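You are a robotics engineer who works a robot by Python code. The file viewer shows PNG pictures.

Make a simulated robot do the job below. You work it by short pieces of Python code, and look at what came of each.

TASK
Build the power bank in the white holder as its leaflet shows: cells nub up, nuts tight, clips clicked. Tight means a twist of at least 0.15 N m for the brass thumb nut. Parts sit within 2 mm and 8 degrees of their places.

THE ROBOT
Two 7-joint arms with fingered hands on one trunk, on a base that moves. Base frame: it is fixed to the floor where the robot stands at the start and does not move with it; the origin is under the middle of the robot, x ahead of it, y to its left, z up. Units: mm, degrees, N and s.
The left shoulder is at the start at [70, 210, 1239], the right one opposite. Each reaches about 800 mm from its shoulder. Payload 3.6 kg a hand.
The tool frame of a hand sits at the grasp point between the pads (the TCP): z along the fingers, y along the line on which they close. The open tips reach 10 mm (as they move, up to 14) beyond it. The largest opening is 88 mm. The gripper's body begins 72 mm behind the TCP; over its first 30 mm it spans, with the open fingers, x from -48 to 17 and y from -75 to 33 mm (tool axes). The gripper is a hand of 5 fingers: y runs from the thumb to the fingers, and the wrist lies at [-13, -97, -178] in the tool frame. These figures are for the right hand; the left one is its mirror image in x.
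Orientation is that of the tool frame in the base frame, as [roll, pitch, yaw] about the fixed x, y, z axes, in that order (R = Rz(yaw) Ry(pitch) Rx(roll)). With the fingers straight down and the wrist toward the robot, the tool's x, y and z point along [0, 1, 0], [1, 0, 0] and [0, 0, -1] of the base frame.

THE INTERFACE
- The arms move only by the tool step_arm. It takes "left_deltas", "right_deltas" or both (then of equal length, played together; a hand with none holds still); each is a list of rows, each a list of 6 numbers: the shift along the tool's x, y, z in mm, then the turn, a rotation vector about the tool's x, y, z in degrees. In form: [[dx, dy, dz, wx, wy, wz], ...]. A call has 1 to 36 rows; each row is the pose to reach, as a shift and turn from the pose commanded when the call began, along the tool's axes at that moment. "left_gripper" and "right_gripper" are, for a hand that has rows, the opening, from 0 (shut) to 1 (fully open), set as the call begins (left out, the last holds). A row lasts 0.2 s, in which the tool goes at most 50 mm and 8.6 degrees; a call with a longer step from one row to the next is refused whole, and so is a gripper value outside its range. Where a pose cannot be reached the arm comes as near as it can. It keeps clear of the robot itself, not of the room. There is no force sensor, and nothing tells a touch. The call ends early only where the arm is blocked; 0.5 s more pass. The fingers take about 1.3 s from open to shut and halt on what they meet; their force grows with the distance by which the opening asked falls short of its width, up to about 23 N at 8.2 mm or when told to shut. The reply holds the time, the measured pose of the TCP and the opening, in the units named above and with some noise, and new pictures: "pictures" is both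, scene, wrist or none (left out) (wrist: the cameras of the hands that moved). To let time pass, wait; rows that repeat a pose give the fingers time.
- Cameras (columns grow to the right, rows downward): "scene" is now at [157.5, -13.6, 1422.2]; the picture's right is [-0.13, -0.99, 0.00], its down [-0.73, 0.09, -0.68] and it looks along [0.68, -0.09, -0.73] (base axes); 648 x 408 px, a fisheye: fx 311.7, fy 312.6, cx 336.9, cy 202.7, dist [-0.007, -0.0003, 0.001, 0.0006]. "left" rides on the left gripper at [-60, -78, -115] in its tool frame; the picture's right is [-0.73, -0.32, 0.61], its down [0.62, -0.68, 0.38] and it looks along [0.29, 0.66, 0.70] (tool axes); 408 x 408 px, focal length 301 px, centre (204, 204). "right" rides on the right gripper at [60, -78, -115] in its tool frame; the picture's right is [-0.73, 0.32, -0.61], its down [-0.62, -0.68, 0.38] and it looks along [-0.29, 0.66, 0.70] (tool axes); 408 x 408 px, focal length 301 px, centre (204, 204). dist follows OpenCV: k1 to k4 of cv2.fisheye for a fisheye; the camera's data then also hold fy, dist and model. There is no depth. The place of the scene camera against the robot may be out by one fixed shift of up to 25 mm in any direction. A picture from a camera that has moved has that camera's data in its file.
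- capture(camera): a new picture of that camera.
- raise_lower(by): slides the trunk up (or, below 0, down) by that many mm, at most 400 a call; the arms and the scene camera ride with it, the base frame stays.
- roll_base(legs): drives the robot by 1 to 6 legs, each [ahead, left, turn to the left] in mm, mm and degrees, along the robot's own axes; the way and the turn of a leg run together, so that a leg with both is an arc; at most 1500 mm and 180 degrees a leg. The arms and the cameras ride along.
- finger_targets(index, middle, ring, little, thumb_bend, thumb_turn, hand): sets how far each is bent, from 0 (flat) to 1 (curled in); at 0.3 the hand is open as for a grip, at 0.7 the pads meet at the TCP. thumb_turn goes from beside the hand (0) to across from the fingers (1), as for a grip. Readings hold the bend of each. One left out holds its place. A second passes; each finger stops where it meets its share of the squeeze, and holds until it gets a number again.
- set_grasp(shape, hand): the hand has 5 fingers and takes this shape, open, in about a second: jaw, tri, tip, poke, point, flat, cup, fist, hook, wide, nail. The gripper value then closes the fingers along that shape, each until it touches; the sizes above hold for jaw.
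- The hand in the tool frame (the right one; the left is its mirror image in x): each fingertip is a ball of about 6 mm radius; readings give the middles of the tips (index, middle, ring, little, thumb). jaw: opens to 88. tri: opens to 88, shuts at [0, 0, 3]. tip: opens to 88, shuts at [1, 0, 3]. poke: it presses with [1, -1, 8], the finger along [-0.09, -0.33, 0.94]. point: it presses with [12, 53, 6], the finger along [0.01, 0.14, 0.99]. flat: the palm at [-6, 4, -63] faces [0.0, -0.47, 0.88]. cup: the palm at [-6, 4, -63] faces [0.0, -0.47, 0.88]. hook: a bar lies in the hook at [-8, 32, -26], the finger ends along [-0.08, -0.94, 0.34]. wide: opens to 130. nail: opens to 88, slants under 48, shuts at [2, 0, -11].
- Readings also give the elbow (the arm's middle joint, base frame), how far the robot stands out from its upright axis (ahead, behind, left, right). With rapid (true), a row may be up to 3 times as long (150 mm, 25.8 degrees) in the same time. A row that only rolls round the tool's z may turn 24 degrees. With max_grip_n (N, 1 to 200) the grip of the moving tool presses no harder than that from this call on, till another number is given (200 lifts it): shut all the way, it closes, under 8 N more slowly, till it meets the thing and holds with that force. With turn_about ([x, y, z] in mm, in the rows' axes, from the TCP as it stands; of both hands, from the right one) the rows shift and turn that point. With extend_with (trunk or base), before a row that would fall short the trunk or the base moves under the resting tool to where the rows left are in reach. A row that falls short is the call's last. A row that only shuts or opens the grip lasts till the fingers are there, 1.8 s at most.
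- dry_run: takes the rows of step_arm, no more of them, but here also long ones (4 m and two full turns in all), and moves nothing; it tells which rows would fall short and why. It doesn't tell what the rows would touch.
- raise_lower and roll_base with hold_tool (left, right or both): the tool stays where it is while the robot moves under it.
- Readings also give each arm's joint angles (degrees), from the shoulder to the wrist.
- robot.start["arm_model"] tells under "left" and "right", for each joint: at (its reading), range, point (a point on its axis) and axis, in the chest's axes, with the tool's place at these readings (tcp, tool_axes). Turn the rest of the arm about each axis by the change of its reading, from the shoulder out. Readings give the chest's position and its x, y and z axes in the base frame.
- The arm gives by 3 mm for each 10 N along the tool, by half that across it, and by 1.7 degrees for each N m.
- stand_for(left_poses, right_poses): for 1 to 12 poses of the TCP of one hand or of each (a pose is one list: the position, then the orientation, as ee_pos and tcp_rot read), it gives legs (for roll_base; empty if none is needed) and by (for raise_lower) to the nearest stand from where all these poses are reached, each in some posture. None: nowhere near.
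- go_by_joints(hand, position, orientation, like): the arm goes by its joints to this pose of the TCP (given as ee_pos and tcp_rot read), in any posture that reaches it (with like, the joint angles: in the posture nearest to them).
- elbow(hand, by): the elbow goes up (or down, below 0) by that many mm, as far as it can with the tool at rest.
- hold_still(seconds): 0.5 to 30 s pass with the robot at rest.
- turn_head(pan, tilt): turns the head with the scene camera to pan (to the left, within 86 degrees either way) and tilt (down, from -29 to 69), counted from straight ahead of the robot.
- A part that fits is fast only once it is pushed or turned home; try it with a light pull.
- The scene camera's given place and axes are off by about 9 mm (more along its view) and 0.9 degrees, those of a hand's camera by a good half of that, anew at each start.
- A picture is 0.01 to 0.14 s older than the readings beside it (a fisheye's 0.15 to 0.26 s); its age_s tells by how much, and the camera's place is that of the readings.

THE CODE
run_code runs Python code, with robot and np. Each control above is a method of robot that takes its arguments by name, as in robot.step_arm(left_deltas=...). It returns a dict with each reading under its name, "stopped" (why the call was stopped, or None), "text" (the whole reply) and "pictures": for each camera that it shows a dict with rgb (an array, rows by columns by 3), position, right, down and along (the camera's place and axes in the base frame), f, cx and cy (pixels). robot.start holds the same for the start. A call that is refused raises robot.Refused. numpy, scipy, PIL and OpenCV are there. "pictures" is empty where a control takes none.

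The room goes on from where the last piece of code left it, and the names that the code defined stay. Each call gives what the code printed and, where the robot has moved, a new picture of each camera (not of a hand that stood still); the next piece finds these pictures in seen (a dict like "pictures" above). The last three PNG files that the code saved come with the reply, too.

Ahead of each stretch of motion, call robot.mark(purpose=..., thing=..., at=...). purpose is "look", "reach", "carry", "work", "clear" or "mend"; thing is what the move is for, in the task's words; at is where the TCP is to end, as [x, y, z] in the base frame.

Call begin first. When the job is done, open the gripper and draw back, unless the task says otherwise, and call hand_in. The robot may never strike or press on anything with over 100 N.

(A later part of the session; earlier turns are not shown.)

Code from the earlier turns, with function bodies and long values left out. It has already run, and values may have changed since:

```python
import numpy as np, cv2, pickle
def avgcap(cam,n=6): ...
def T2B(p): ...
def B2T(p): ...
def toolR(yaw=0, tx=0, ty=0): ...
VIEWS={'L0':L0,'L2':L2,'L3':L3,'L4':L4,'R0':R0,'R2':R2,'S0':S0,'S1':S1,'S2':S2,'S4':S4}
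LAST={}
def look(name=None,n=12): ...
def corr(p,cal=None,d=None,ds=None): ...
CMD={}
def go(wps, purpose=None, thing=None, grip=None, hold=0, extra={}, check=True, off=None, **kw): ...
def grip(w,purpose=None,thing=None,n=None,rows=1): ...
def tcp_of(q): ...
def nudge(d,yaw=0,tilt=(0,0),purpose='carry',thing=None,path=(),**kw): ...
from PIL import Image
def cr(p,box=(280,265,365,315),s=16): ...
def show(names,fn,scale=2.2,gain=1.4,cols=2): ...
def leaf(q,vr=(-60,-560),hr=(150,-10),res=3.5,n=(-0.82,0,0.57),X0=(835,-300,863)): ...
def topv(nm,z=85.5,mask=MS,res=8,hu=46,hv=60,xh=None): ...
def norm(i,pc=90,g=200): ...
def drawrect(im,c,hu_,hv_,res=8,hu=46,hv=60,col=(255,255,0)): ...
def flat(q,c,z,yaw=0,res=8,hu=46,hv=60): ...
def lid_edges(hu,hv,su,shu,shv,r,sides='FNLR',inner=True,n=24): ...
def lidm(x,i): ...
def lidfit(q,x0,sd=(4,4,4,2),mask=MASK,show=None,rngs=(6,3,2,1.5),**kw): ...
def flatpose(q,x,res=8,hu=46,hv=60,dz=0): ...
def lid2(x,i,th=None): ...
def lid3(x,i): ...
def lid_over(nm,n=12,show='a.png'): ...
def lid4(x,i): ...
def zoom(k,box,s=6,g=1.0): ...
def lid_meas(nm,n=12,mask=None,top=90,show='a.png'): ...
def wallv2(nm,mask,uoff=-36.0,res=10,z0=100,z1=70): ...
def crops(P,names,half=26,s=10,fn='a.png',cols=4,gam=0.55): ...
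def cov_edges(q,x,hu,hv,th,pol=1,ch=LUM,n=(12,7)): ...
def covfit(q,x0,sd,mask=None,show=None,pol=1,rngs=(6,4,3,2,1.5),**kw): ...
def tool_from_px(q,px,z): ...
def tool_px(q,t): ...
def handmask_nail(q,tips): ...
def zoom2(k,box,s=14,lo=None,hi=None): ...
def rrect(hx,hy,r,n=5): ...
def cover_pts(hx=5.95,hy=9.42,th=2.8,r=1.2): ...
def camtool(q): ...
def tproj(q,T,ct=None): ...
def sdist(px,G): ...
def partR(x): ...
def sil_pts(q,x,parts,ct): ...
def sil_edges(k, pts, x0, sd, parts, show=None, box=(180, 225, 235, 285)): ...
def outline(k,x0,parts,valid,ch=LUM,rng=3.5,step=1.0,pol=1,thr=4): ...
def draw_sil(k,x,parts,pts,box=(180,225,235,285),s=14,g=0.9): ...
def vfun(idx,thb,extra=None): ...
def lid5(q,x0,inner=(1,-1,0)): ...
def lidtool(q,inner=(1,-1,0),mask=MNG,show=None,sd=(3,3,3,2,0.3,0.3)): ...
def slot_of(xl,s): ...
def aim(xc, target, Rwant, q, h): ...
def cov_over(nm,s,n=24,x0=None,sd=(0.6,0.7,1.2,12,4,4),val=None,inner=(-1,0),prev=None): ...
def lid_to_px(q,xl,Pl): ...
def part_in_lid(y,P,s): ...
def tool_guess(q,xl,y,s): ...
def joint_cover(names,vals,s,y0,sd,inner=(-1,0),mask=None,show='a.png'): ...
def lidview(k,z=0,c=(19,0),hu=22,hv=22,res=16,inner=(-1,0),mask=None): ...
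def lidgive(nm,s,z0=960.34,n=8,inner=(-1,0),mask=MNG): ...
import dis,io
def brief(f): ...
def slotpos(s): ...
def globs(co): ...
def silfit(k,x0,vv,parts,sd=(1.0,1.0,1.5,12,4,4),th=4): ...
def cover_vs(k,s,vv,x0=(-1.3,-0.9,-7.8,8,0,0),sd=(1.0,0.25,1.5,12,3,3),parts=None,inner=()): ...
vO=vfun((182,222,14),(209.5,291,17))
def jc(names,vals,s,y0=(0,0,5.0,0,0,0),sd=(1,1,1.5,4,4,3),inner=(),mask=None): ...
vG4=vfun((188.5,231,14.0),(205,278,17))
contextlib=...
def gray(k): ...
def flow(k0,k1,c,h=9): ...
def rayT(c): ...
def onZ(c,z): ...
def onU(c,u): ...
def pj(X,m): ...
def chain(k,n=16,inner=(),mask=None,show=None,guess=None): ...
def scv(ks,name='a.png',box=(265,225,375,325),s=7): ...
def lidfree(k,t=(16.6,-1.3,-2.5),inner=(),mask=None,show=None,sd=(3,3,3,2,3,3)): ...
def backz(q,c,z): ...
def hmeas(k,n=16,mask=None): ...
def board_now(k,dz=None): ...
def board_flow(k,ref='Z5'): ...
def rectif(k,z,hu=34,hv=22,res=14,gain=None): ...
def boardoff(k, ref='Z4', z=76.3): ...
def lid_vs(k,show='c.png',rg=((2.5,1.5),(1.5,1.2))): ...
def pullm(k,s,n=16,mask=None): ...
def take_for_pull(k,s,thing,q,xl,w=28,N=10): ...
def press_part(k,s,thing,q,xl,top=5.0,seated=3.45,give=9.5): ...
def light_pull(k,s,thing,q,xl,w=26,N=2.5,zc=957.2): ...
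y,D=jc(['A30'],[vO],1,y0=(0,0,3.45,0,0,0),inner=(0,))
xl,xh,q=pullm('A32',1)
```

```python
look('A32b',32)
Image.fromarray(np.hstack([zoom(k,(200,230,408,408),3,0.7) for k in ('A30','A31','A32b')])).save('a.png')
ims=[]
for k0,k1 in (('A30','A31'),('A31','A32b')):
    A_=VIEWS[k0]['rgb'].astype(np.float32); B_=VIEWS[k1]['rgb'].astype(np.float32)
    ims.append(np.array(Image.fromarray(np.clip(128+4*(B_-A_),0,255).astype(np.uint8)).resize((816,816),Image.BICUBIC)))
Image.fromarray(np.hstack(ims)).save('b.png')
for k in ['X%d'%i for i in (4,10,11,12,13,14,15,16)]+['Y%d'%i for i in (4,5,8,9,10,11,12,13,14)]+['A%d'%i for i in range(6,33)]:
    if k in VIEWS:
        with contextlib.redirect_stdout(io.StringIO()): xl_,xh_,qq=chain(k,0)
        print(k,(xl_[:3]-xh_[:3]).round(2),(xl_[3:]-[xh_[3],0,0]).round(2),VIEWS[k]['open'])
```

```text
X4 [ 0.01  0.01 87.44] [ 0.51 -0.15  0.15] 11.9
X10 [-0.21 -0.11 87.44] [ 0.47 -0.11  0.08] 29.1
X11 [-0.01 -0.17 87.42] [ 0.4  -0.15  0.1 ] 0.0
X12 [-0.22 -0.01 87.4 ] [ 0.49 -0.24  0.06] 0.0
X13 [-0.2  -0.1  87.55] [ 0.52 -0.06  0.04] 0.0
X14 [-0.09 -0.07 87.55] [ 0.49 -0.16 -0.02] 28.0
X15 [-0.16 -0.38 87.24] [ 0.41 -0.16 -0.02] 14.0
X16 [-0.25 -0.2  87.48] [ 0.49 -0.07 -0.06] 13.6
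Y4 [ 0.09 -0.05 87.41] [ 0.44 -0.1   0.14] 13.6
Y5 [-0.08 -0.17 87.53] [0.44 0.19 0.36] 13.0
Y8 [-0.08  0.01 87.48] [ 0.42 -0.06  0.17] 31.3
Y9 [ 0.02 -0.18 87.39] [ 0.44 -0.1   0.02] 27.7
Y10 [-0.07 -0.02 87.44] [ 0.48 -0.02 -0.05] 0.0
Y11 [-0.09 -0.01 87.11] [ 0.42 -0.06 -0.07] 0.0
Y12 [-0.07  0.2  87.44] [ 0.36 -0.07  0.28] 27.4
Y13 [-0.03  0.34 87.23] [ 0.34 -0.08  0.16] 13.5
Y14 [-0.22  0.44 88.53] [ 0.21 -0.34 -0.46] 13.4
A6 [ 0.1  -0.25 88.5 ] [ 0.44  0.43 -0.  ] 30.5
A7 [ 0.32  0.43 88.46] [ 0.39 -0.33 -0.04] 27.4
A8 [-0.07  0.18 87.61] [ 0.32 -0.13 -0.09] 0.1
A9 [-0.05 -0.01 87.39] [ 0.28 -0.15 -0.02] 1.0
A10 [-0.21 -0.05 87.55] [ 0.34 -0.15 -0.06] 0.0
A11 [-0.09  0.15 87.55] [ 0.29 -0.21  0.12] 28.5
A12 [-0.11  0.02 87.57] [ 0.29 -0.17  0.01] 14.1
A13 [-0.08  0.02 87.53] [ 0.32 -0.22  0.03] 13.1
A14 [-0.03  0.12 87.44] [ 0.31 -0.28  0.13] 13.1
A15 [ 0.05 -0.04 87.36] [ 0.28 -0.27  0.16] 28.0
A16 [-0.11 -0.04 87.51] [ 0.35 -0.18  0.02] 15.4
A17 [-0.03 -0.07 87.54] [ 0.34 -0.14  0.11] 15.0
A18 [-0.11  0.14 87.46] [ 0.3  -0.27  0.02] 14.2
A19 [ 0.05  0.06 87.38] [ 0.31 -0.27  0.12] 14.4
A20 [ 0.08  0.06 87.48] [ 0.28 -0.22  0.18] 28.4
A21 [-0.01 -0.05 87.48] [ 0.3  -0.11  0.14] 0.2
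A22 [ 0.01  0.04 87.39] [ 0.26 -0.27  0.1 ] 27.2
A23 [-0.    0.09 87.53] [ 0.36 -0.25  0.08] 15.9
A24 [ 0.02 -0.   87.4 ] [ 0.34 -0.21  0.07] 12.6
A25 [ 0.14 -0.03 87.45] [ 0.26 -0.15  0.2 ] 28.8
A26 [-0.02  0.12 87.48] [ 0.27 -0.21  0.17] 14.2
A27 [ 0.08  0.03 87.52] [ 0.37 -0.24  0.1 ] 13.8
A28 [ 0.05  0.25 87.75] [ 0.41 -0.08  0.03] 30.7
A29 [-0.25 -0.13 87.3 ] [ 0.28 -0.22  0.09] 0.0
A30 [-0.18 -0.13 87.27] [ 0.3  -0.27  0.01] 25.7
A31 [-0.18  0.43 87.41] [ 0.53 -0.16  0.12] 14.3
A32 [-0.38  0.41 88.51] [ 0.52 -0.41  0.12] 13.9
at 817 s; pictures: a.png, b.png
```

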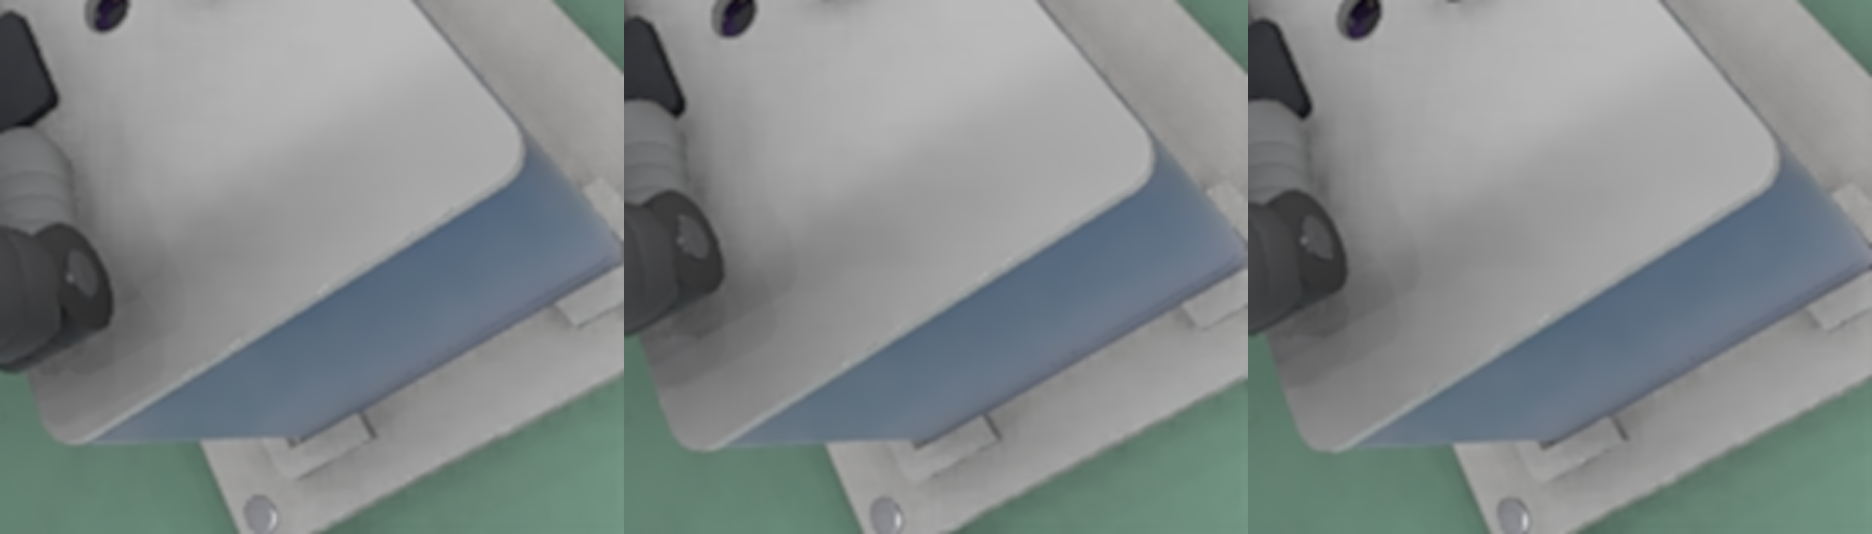

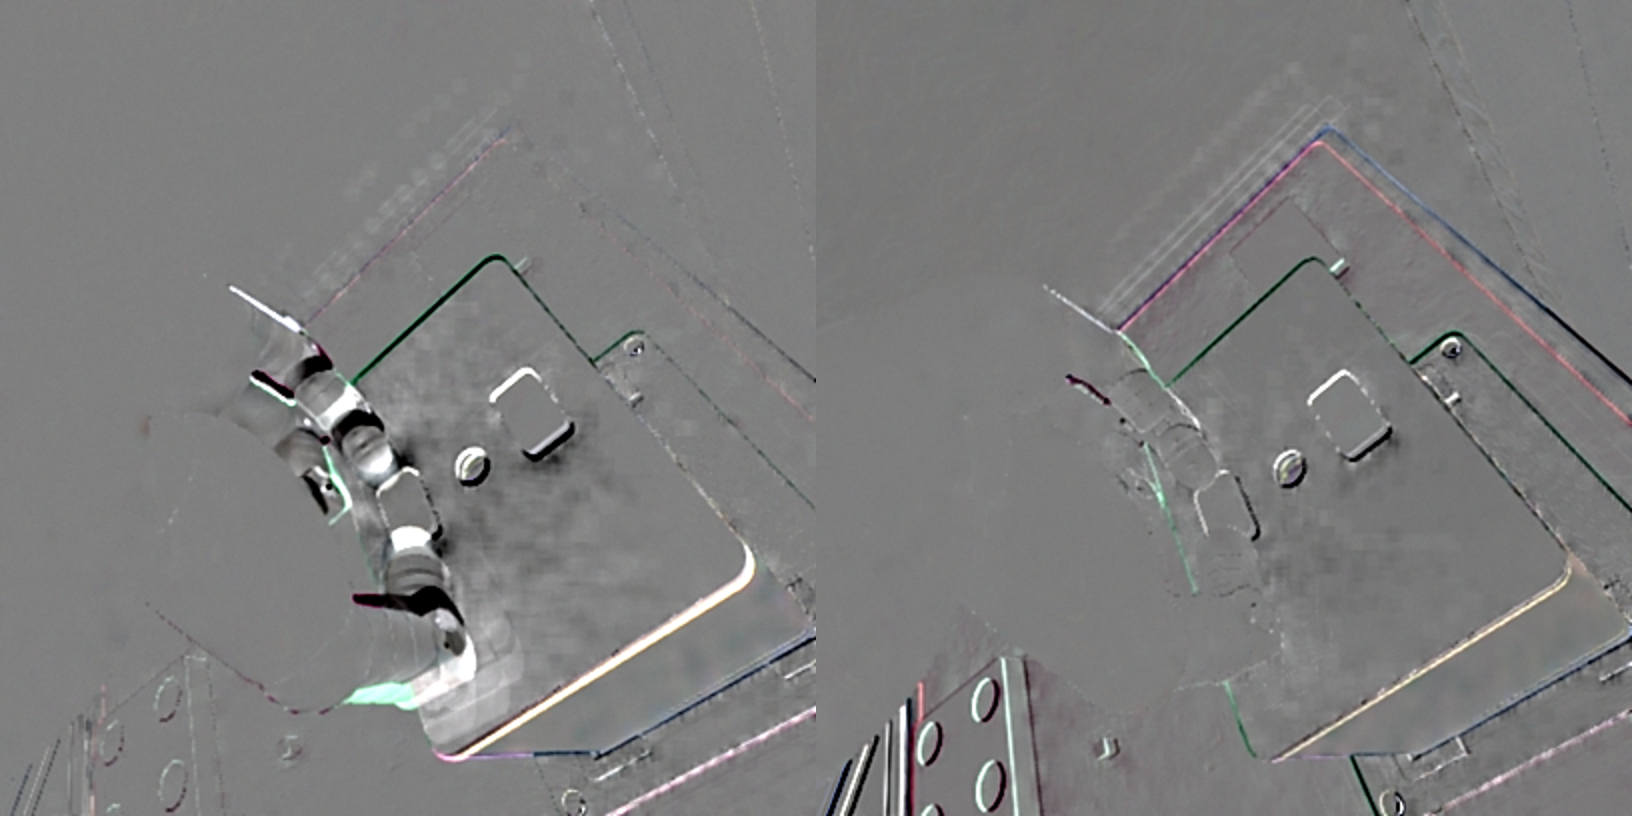

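```python
import inspect
xl,xh,q=pullm('B0',1)
from PIL import Image
Image.fromarray(np.clip(VIEWS['B0']['rgb'],0,255).astype(np.uint8)).resize((1020,1020),Image.LANCZOS).save('b0.png')
sc=avgcap('scene',8)[0]
Image.fromarray(np.clip(sc['rgb'],0,255).astype(np.uint8)).resize((1296,816),Image.LANCZOS).save('b0s.png')
print(LAST['r']['left_opening'],LAST['r']['left_fingertips'])
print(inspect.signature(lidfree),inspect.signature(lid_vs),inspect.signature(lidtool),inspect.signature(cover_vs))
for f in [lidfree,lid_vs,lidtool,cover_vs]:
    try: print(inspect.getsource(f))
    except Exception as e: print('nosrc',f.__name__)
```

```text
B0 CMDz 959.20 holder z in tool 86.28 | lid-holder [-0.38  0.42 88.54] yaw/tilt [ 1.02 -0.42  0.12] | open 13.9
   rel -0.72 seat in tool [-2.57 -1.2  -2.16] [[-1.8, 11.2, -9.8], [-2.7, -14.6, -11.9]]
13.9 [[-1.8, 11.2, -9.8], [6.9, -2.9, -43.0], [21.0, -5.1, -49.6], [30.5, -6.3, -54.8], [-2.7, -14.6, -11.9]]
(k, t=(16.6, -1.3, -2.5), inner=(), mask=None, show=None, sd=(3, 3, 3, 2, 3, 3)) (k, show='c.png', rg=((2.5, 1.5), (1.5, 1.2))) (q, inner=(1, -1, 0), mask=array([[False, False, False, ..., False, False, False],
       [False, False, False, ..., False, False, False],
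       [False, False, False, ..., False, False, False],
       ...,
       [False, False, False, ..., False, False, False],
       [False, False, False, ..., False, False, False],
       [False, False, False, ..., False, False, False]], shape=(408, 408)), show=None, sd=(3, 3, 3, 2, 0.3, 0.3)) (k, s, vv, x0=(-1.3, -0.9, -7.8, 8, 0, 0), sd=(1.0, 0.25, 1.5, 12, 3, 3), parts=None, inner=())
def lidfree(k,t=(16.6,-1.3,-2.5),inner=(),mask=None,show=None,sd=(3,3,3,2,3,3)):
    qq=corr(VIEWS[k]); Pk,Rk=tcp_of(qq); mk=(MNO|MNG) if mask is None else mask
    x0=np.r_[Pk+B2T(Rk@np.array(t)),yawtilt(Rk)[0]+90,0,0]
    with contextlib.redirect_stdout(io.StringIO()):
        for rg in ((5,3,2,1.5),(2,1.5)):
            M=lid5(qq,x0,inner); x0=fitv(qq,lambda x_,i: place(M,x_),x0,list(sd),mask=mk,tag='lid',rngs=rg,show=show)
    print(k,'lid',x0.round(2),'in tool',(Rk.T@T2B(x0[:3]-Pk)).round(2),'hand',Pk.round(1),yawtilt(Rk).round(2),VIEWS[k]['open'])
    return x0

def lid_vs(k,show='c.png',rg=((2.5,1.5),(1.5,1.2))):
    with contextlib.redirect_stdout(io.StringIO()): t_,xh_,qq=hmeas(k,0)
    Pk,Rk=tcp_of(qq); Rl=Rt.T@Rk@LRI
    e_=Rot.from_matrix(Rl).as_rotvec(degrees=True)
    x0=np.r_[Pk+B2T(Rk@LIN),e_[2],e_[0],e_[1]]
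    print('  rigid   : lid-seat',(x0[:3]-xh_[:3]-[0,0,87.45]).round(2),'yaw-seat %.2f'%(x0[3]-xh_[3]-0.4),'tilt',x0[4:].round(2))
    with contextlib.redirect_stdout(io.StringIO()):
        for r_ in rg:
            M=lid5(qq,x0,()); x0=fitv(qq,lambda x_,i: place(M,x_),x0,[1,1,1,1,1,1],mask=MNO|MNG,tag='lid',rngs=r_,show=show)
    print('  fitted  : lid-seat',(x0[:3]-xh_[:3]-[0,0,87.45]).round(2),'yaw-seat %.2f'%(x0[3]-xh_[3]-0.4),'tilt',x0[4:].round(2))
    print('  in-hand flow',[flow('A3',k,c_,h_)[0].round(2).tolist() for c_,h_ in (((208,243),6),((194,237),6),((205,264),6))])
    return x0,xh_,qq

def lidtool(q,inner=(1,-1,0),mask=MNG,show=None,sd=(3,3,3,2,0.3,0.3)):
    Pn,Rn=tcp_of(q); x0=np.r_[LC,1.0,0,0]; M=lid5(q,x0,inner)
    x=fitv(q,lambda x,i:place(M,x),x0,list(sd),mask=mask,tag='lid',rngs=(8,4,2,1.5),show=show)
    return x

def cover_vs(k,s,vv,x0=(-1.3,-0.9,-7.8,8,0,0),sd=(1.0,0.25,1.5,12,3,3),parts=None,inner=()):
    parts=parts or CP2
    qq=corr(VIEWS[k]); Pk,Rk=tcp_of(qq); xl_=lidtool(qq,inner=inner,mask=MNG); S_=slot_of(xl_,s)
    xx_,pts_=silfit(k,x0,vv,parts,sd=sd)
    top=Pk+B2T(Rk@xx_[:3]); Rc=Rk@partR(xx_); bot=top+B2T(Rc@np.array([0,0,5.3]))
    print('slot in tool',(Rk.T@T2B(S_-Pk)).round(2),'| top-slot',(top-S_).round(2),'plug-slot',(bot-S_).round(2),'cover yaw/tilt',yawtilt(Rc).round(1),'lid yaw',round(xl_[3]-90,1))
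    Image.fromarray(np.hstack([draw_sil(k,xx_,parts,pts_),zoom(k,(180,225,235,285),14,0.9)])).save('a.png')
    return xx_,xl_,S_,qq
at 817 s; pictures: b0.png, b0s.png
```

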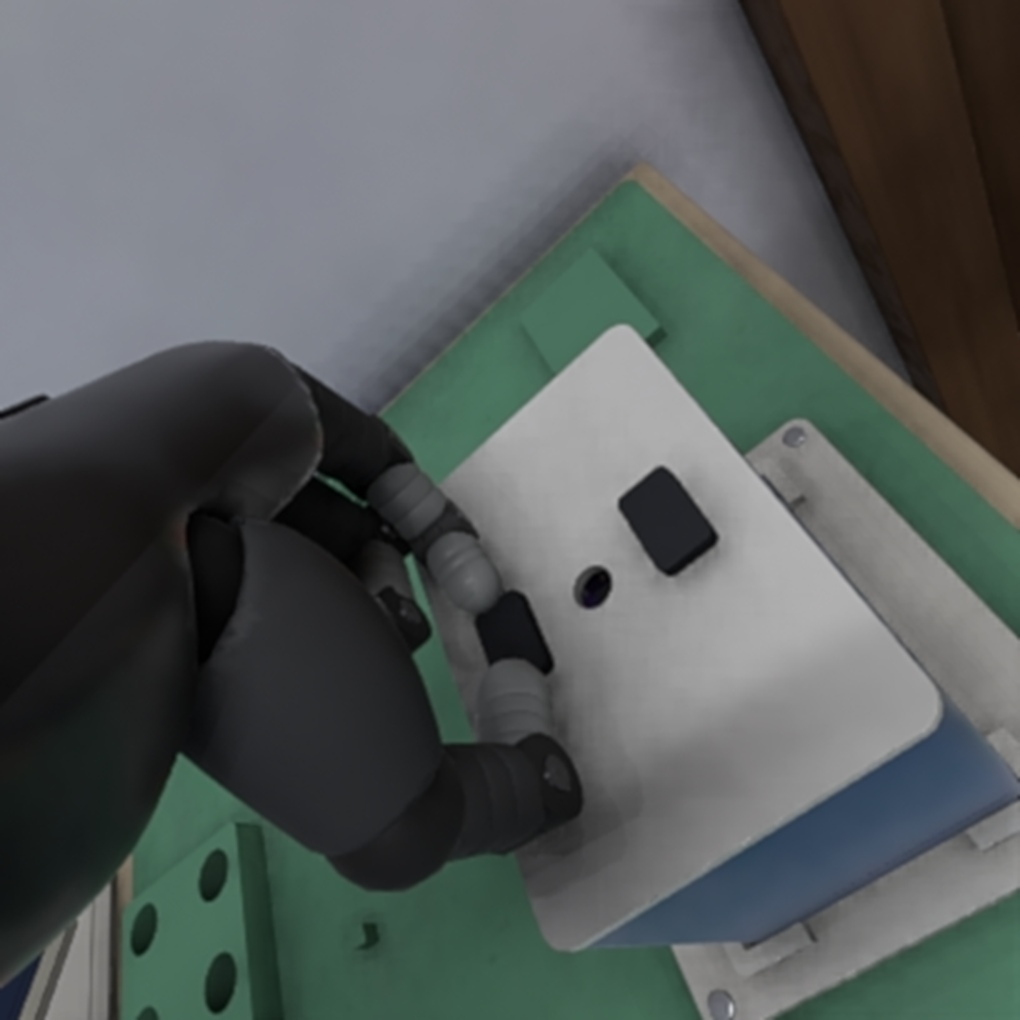

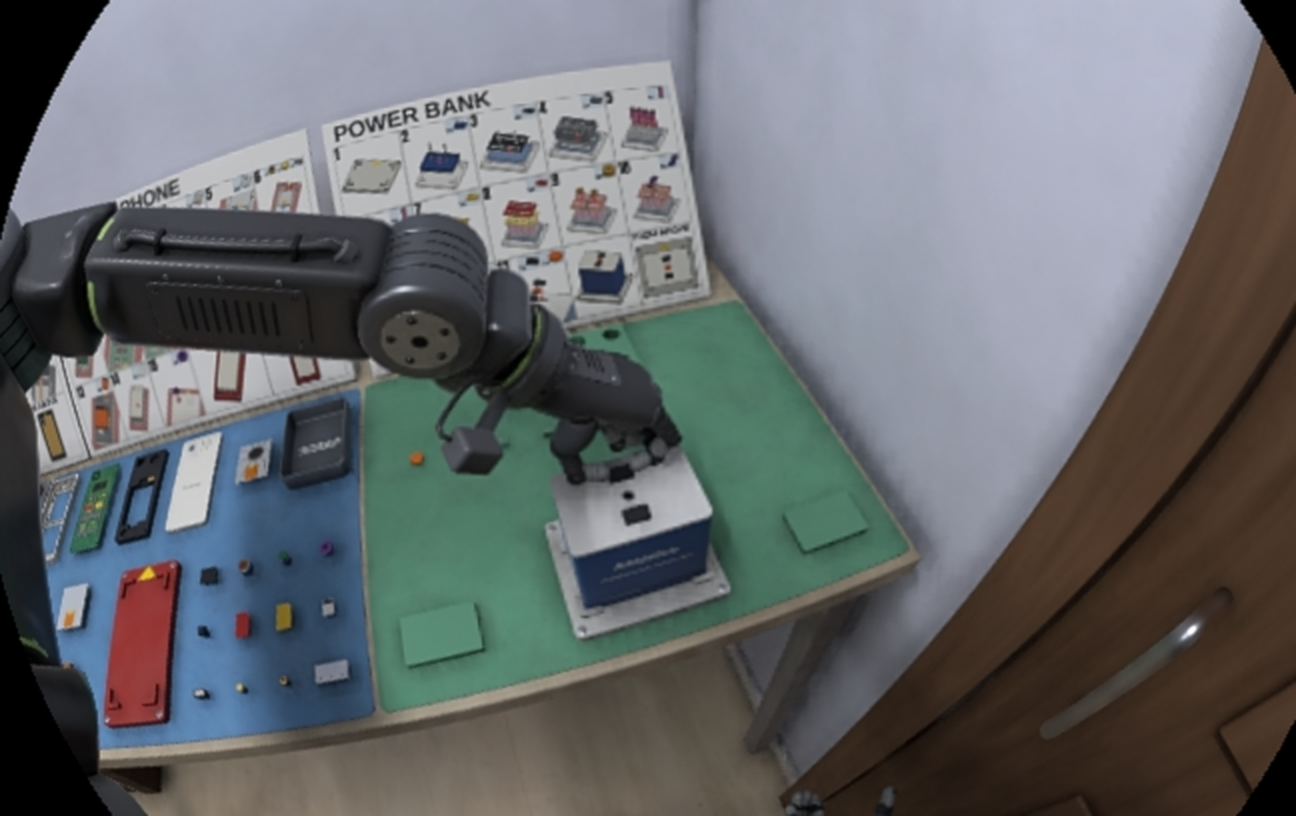

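```python
r=nudge((0,0,-2.4),purpose='mend',thing='white lid',v=1.2,grip=22,hold=1,extra={'max_grip_n':8})
xl,xh,q=pullm('B1',1)
Image.fromarray(np.hstack([np.array(zoom('B0',(160,190,300,330),5,0.9)),np.array(zoom('B1',(160,190,300,330),5,0.9))])).save('a.png')
```

```text
t=818.2 TCP [544.0, -292.4, 954.8] yaw/tilt [-89.38, 0.2, -0.28]  err [1.2, -0.3, -2.0] rot [-0.28, -0.2, -0.28] open 21.4 q [114, 43, -117, 123, 92, -35, 12] 
B1 CMDz 956.80 holder z in tool 84.56 | lid-holder [-0.13 -0.16 88.44] yaw/tilt [0.74 0.23 0.5 ] | open 21.4
   rel -0.04 seat in tool [-1.6   0.29 -3.65] [[-1.8, 15.3, -9.2], [-2.3, -17.9, -12.0]]
at 818 s; pictures: scene, left, a.png
```

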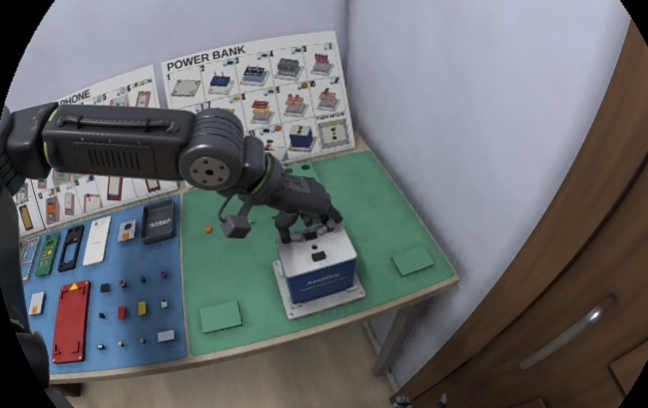

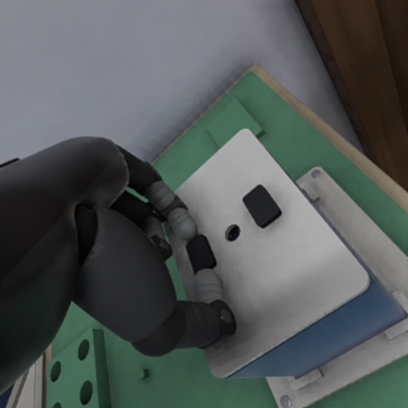

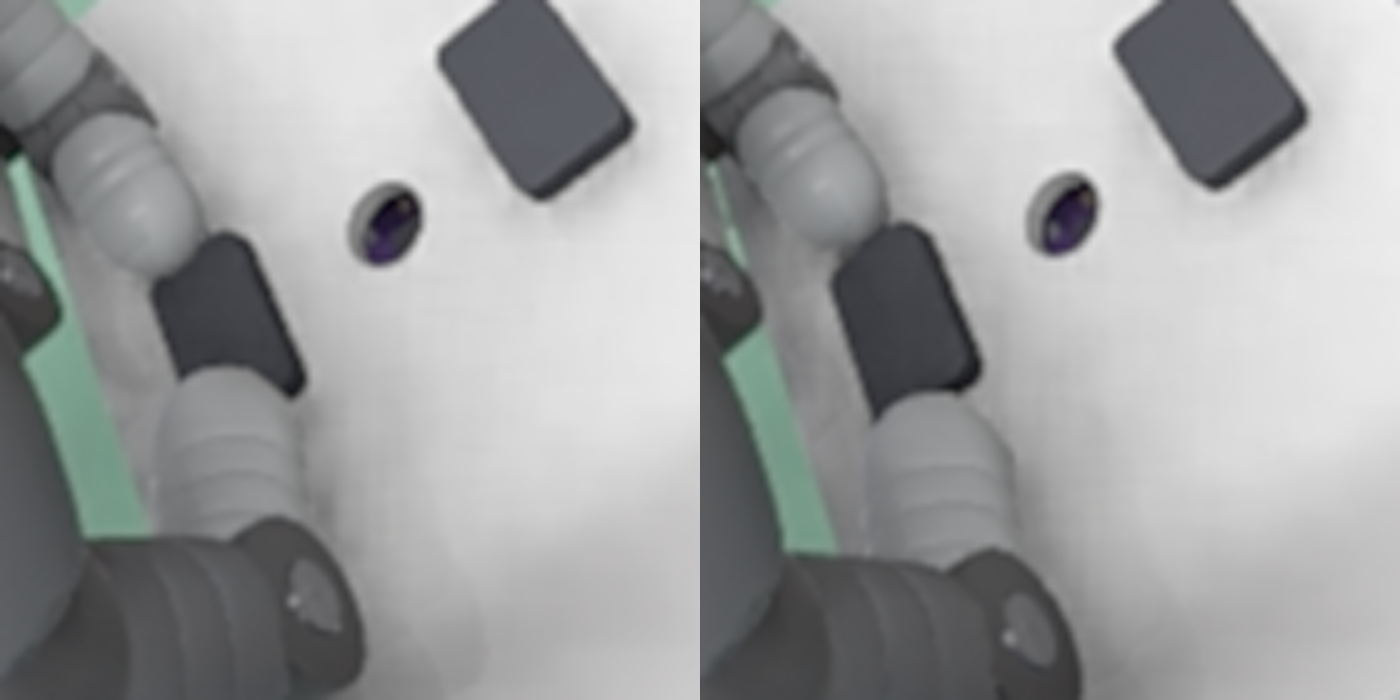

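```python
look('B1',24)
ks=[k for k in VIEWS if k.startswith('A')]
print([(k,np.round(tcp_of(corr(VIEWS[k]))[0],1).tolist()) for k in ks])
Image.fromarray(np.vstack([np.hstack([np.array(zoom(k,(220,270,408,408),4,0.6)) for k in row]) for row in (('A30','A31'),('A32','B1'))])).save('a.png')
```

```text
[('A0', [593.8, -164.9, 875.8]), ('A1', [591.6, -166.6, 868.8]), ('A2', [593.4, -165.5, 866.1]), ('A3', [591.6, -165.0, 878.7]), ('A4', [505.1, -293.9, 963.0]), ('A5', [504.5, -293.3, 956.6]), ('A6', [505.7, -293.7, 956.2]), ('A7', [525.5, -294.2, 959.5]), ('A8', [525.2, -293.5, 952.5]), ('A9', [526.9, -293.5, 951.6]), ('A10', [544.3, -291.8, 961.3]), ('A11', [543.3, -292.6, 954.4]), ('A12', [545.4, -292.7, 954.7]), ('A13', [544.3, -291.6, 957.6]), ('A14', [545.0, -292.9, 958.4]), ('A15', [543.2, -292.7, 955.9]), ('A16', [544.0, -293.0, 954.4]), ('A17', [543.1, -292.0, 967.6]), ('A18', [543.7, -293.8, 957.4]), ('A19', [543.7, -292.5, 954.7]), ('A20', [543.8, -292.3, 954.3]), ('A21', [543.0, -293.7, 956.8]), ('A22', [545.0, -293.0, 955.0]), ('A23', [544.9, -293.3, 954.9]), ('A24', [544.0, -291.7, 957.4]), ('A25', [543.7, -292.3, 953.9]), ('A26', [543.8, -293.4, 956.5]), ('A27', [544.0, -293.3, 956.5]), ('A28', [542.5, -293.4, 955.6]), ('A29', [544.3, -292.4, 956.3]), ('A30', [543.2, -292.3, 955.3]), ('A31', [543.1, -292.8, 955.5]), ('A32', [545.3, -292.2, 956.7]), ('A32b', [545.3, -292.2, 956.7])]
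at 818 s; pictures: a.png
```

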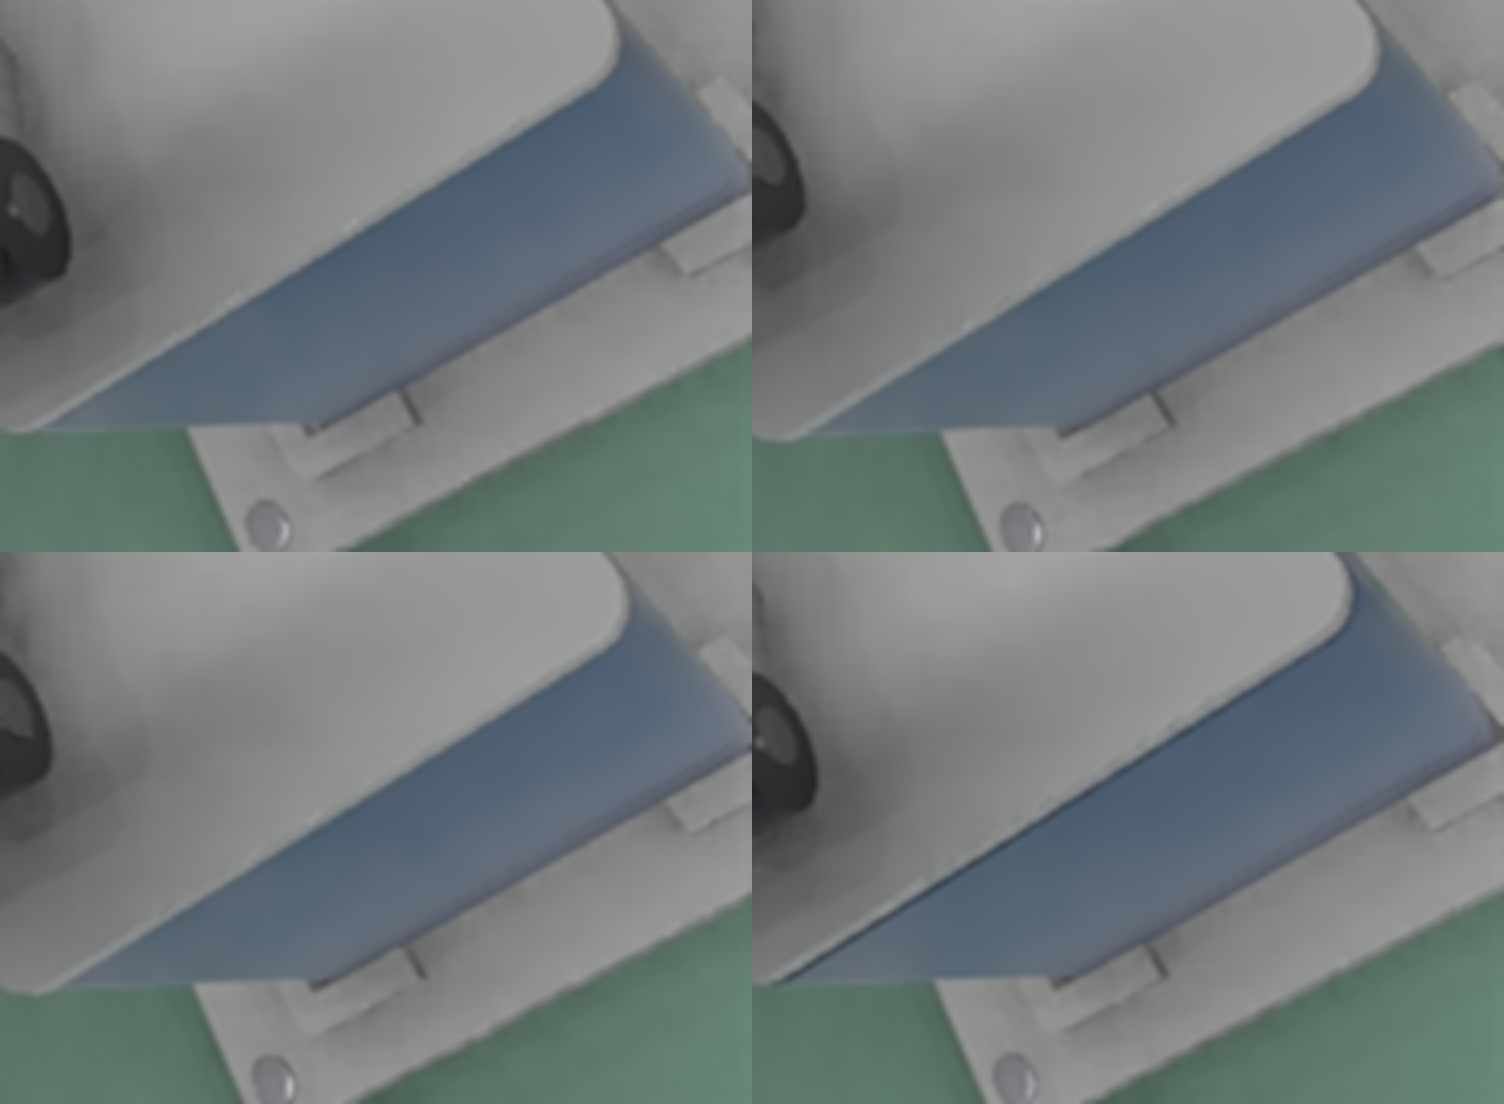

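```python
r=nudge((0.3,-1.1,0),purpose='mend',thing='white lid',v=1.0,grip=0,hold=3,extra={'max_grip_n':8})
xl,xh,q=pullm('B2',1)
print(LAST['r']['left_opening'])
```

```text
t=819.9 TCP [543.9, -292.0, 956.2] yaw/tilt [-89.39, 0.05, -0.27]  err [0.8, 1.2, -0.6] rot [-0.27, -0.05, -0.29] open 14.7 q [114, 43, -117, 122, 92, -35, 12] 
B2 CMDz 956.80 holder z in tool 84.31 | lid-holder [-0.02  0.16 88.39] yaw/tilt [ 1.06 -0.23  1.36] | open 14.7
   rel -0.29 seat in tool [-2.29 -1.21 -3.61] [[-3.4, 12.4, -9.7], [-1.9, -15.4, -12.4]]
14.7
at 820 s; pictures: scene, left
```

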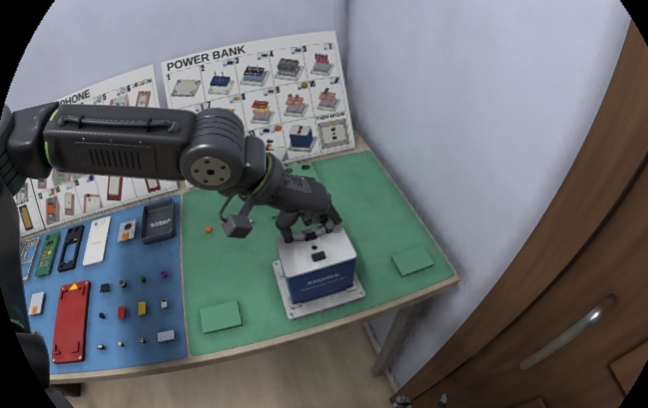

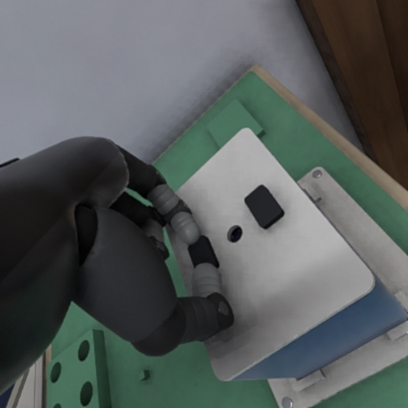

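```python
look('B2',12)
r=nudge((0,0,11),purpose='mend',thing='white lid',v=3.0)
look('B3',16)
xl,xh,q=chain('B3',0,guess=[0,0,98,0.9,0,0])
Pk,Rk=tcp_of(q); print('holder',xh.round(2),'seat in tool',(Rk.T@T2B(slot_of(xl,1)-Pk)).round(2))
Image.fromarray(np.hstack([np.array(zoom(k,(140,100,408,408),3,0.8)) for k in ('B2','B3')])).save('a.png')
```

```text
t=821.3 TCP [544.3, -292.8, 966.0] yaw/tilt [-89.39, 0.1, -0.25]  err [1.2, 0.4, -1.8] rot [-0.25, -0.1, -0.29] open 14.6 q [115, 43, -116, 122, 94, -37, 12] 
B3 CMDz 967.80 holder z in tool 94.70 | lid-holder [-0.54  0.38 94.71] yaw/tilt [  1.69   0.13 -10.07] | open 14.6
holder [ 523.26 -292.21  871.31    0.44] seat in tool [-2.78 -1.54 -3.31]
at 821 s; pictures: scene, left, a.png
```

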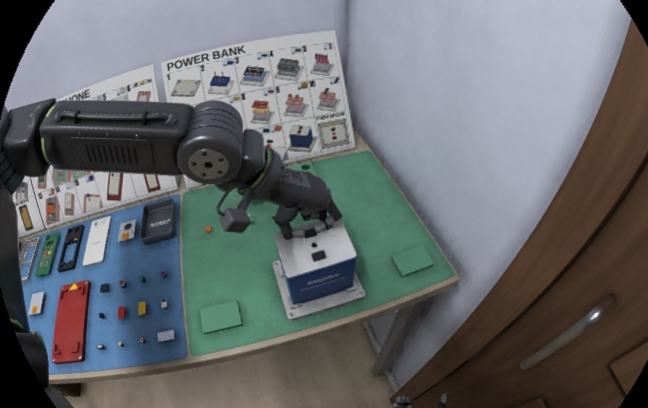

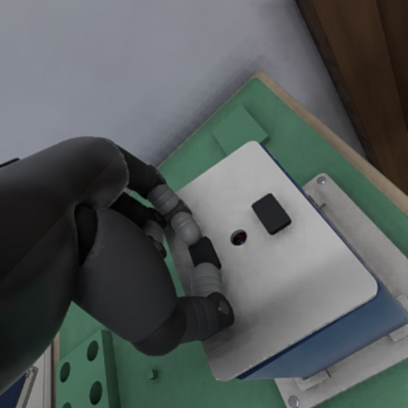

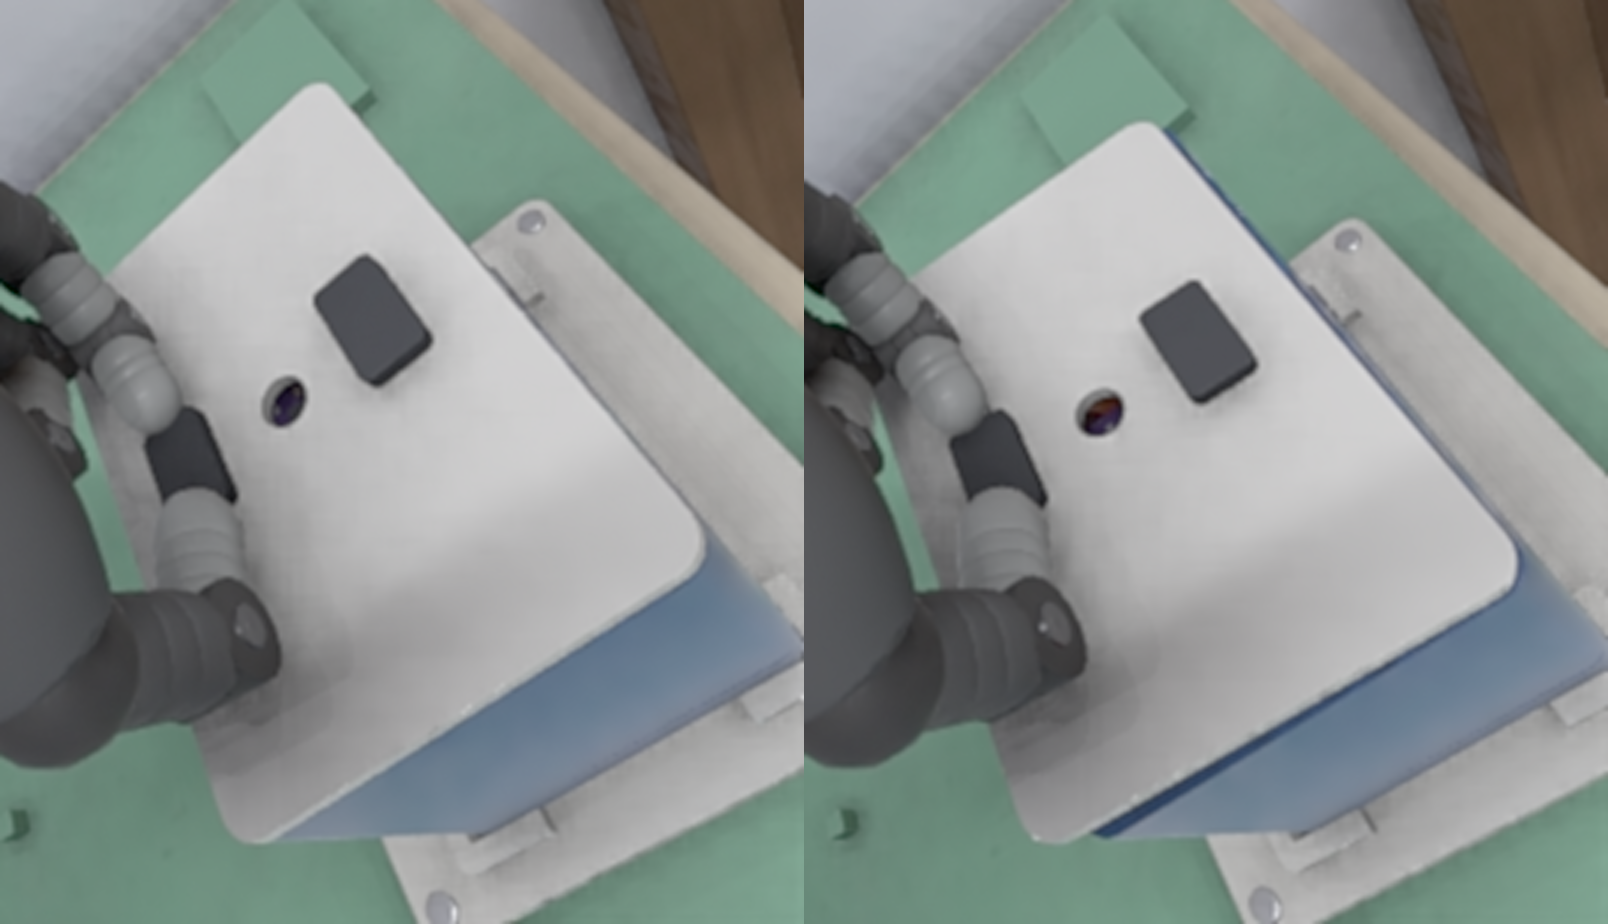

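```python
r=nudge((0,-0.2,-10.4),purpose='mend',thing='white lid',v=2.6)
xl,xh,q=pullm('B4',12)
Image.fromarray(np.hstack([np.array(zoom(k,(140,100,408,408),3,0.8)) for k in ('B2','B4')])).save('a.png')
```

```text
t=822.7 TCP [544.2, -293.2, 956.9] yaw/tilt [-89.41, 0.12, -0.23]  err [1.1, 0.2, -0.5] rot [-0.23, -0.12, -0.31] open 14.4 q [114, 43, -117, 122, 92, -36, 12] 
B4 CMDz 957.40 holder z in tool 85.67 | lid-holder [-0.01 -0.31 88.62] yaw/tilt [ 1.01 -0.31  0.1 ] | open 14.4
   rel 0.47 seat in tool [206.9   -2.85  -2.09] [[-3.4, 12.4, -9.7], [-1.9, -15.4, -12.4]]
at 823 s; pictures: scene, left, a.png
```

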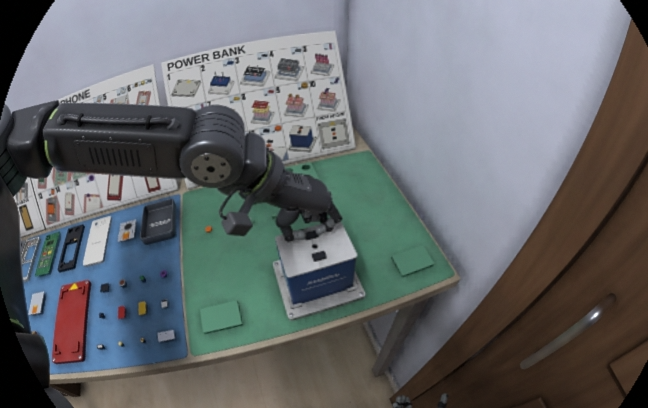

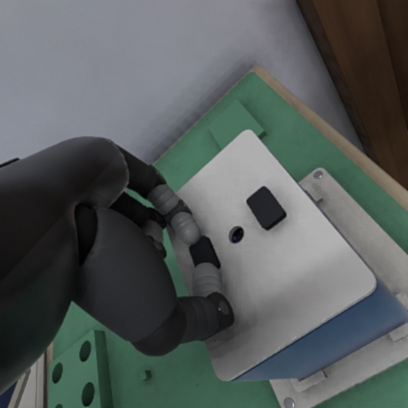

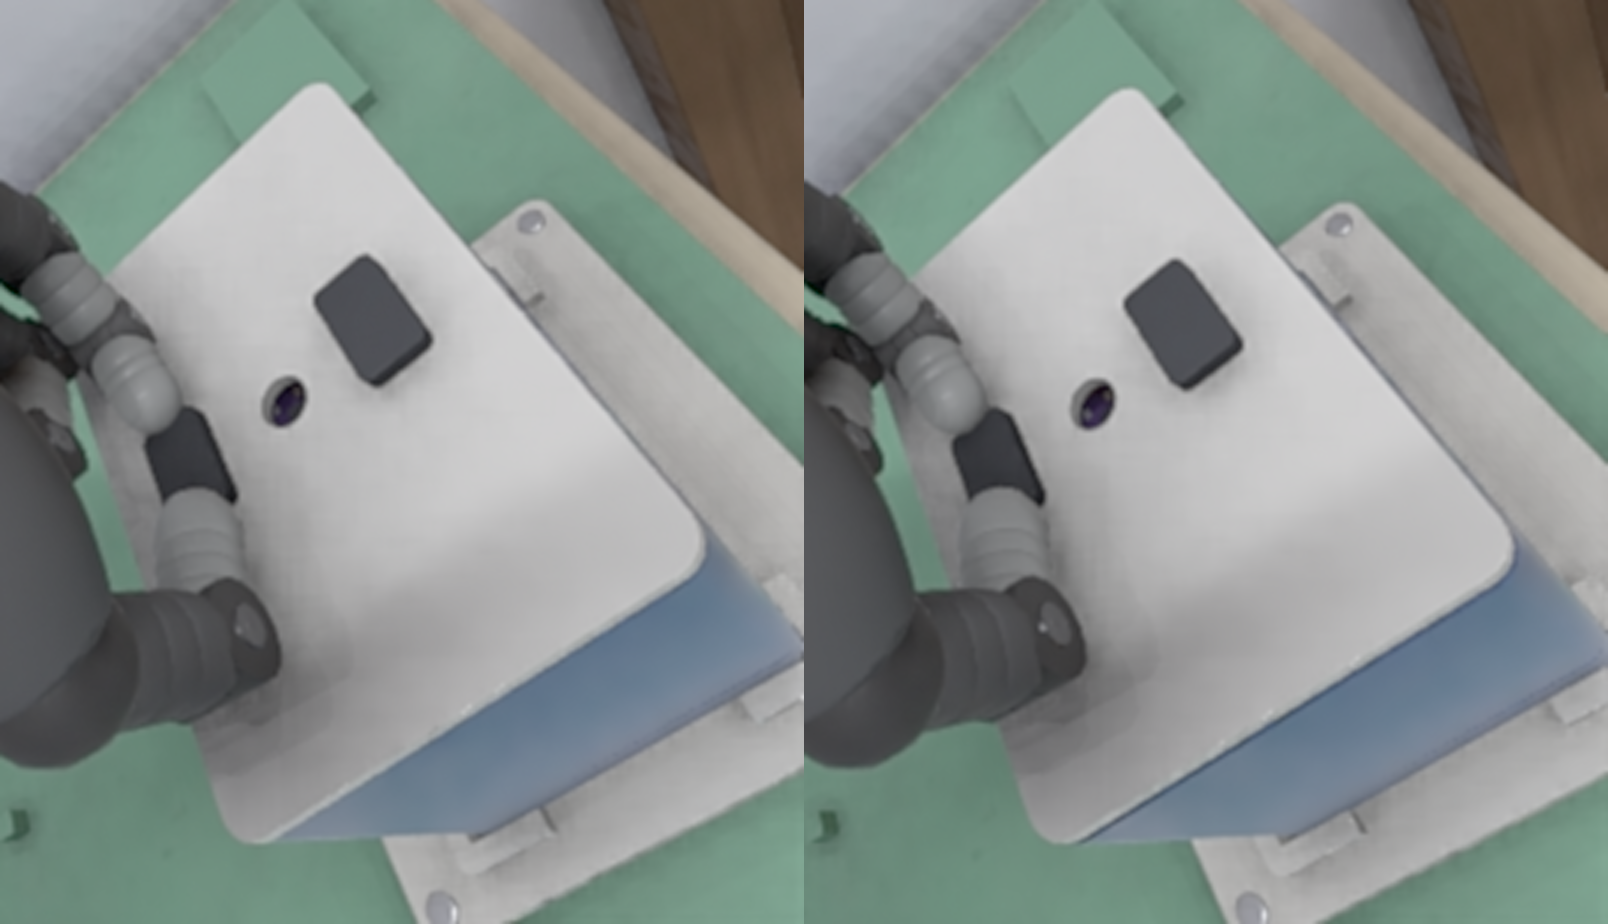

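```python
import io,contextlib
rows=[]
for k in ['A5','A6','A7','A8','A9']+['A%d'%i for i in range(10,33)]+['B0','B1','B2','B4']:
    try:
        with contextlib.redirect_stdout(io.StringIO()):
            xl_,xh_,qq=chain(k,0)
        Pk,Rk=tcp_of(qq); t_=Rk.T@T2B(xh_[:3]-Pk)
        print(k,'lid-holder',(xl_[:3]-xh_[:3]).round(2),'yaw %.2f'%(xl_[3]-xh_[3]),'tilt',xl_[4:].round(2),'holder z in tool %.1f'%t_[2],'open',VIEWS[k]['open'],'t',VIEWS[k]['r'].get('time',VIEWS[k]['r'].get('t')))
    except Exception as e: print(k,e)
```

```text
A5 lid-holder [ 0.12  0.13 89.44] yaw 0.50 tilt [-0.15 -3.42] holder z in tool 85.7 open 13.6 t 760.5
A6 lid-holder [ 0.1  -0.25 88.5 ] yaw 0.44 tilt [ 0.43 -0.  ] holder z in tool 84.9 open 30.5 t 762.2
A7 lid-holder [ 0.32  0.43 88.46] yaw 0.39 tilt [-0.33 -0.04] holder z in tool 88.7 open 27.4 t 763.5
A8 lid-holder [-0.07  0.18 87.61] yaw 0.32 tilt [-0.13 -0.09] holder z in tool 81.7 open 0.1 t 767.7
A9 lid-holder [-0.05 -0.01 87.39] yaw 0.28 tilt [-0.15 -0.02] holder z in tool 81.3 open 1.0 t 768.8
A10 lid-holder [-0.21 -0.05 87.55] yaw 0.34 tilt [-0.15 -0.06] holder z in tool 91.0 open 0.0 t 770.5
A11 lid-holder [-0.09  0.15 87.55] yaw 0.29 tilt [-0.21  0.12] holder z in tool 84.9 open 28.5 t 772.6
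A12 lid-holder [-0.11  0.02 87.57] yaw 0.29 tilt [-0.17  0.01] holder z in tool 84.6 open 14.1 t 775.1
A13 lid-holder [-0.08  0.02 87.53] yaw 0.32 tilt [-0.22  0.03] holder z in tool 85.3 open 13.1 t 776.2
A14 lid-holder [-0.03  0.12 87.44] yaw 0.31 tilt [-0.28  0.13] holder z in tool 87.1 open 13.1 t 776.9
A15 lid-holder [ 0.05 -0.04 87.36] yaw 0.28 tilt [-0.27  0.16] holder z in tool 84.1 open 28.0 t 779.5
A16 lid-holder [-0.11 -0.04 87.51] yaw 0.35 tilt [-0.18  0.02] holder z in tool 83.2 open 15.4 t 781.3
A17 lid-holder [-0.03 -0.07 87.54] yaw 0.34 tilt [-0.14  0.11] holder z in tool 97.1 open 15.0 t 782.5
A18 lid-holder [-0.11  0.14 87.46] yaw 0.30 tilt [-0.27  0.02] holder z in tool 85.2 open 14.2 t 784.0
A19 lid-holder [ 0.05  0.06 87.38] yaw 0.31 tilt [-0.27  0.12] holder z in tool 84.3 open 14.4 t 785.0
A20 lid-holder [ 0.08  0.06 87.48] yaw 0.28 tilt [-0.22  0.18] holder z in tool 84.0 open 28.4 t 786.7
A21 lid-holder [-0.01 -0.05 87.48] yaw 0.30 tilt [-0.11  0.14] holder z in tool 85.7 open 0.2 t 791.3
A22 lid-holder [ 0.01  0.04 87.39] yaw 0.26 tilt [-0.27  0.1 ] holder z in tool 83.9 open 27.2 t 794.7
A23 lid-holder [-0.    0.09 87.53] yaw 0.36 tilt [-0.25  0.08] holder z in tool 84.0 open 15.9 t 795.6
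A24 lid-holder [ 0.02 -0.   87.4 ] yaw 0.34 tilt [-0.21  0.07] holder z in tool 86.9 open 12.6 t 797.3
A25 lid-holder [ 0.14 -0.03 87.45] yaw 0.26 tilt [-0.15  0.2 ] holder z in tool 83.4 open 28.8 t 799.7
A26 lid-holder [-0.02  0.12 87.48] yaw 0.27 tilt [-0.21  0.17] holder z in tool 86.1 open 14.2 t 802.8
A27 lid-holder [ 0.08  0.03 87.52] yaw 0.37 tilt [-0.24  0.1 ] holder z in tool 86.1 open 13.8 t 804.3
A28 lid-holder [ 0.05  0.25 87.75] yaw 0.41 tilt [-0.08  0.03] holder z in tool 85.3 open 30.7 t 806.0
A29 lid-holder [-0.25 -0.13 87.3 ] yaw 0.28 tilt [-0.22  0.09] holder z in tool 85.7 open 0.0 t 810.7
A30 lid-holder [-0.18 -0.13 87.27] yaw 0.30 tilt [-0.27  0.01] holder z in tool 84.2 open 25.7 t 814.3
A31 lid-holder [-0.18  0.43 87.41] yaw 0.53 tilt [-0.16  0.12] holder z in tool 84.5 open 14.3 t 815.7
A32 lid-holder [-0.38  0.41 88.51] yaw 0.52 tilt [-0.41  0.12] holder z in tool 86.3 open 13.9 t 816.7
B0 lid-holder [-0.38  0.42 88.54] yaw 0.52 tilt [-0.42  0.12] holder z in tool 86.3 open 13.9 t 816.7
B1 lid-holder [-0.13 -0.18 88.4 ] yaw 0.32 tilt [0.21 0.52] holder z in tool 84.6 open 21.4 t 818.2
B2 lid-holder [-0.02  0.15 88.37] yaw 0.53 tilt [-0.23  1.43] holder z in tool 84.3 open 14.7 t 819.9
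B4 lid-holder [-0.01 -0.31 88.62] yaw 0.52 tilt [-0.31  0.1 ] holder z in tool 85.7 open 14.4 t 822.7
at 823 s; pictures: none, as the robot has not moved
```

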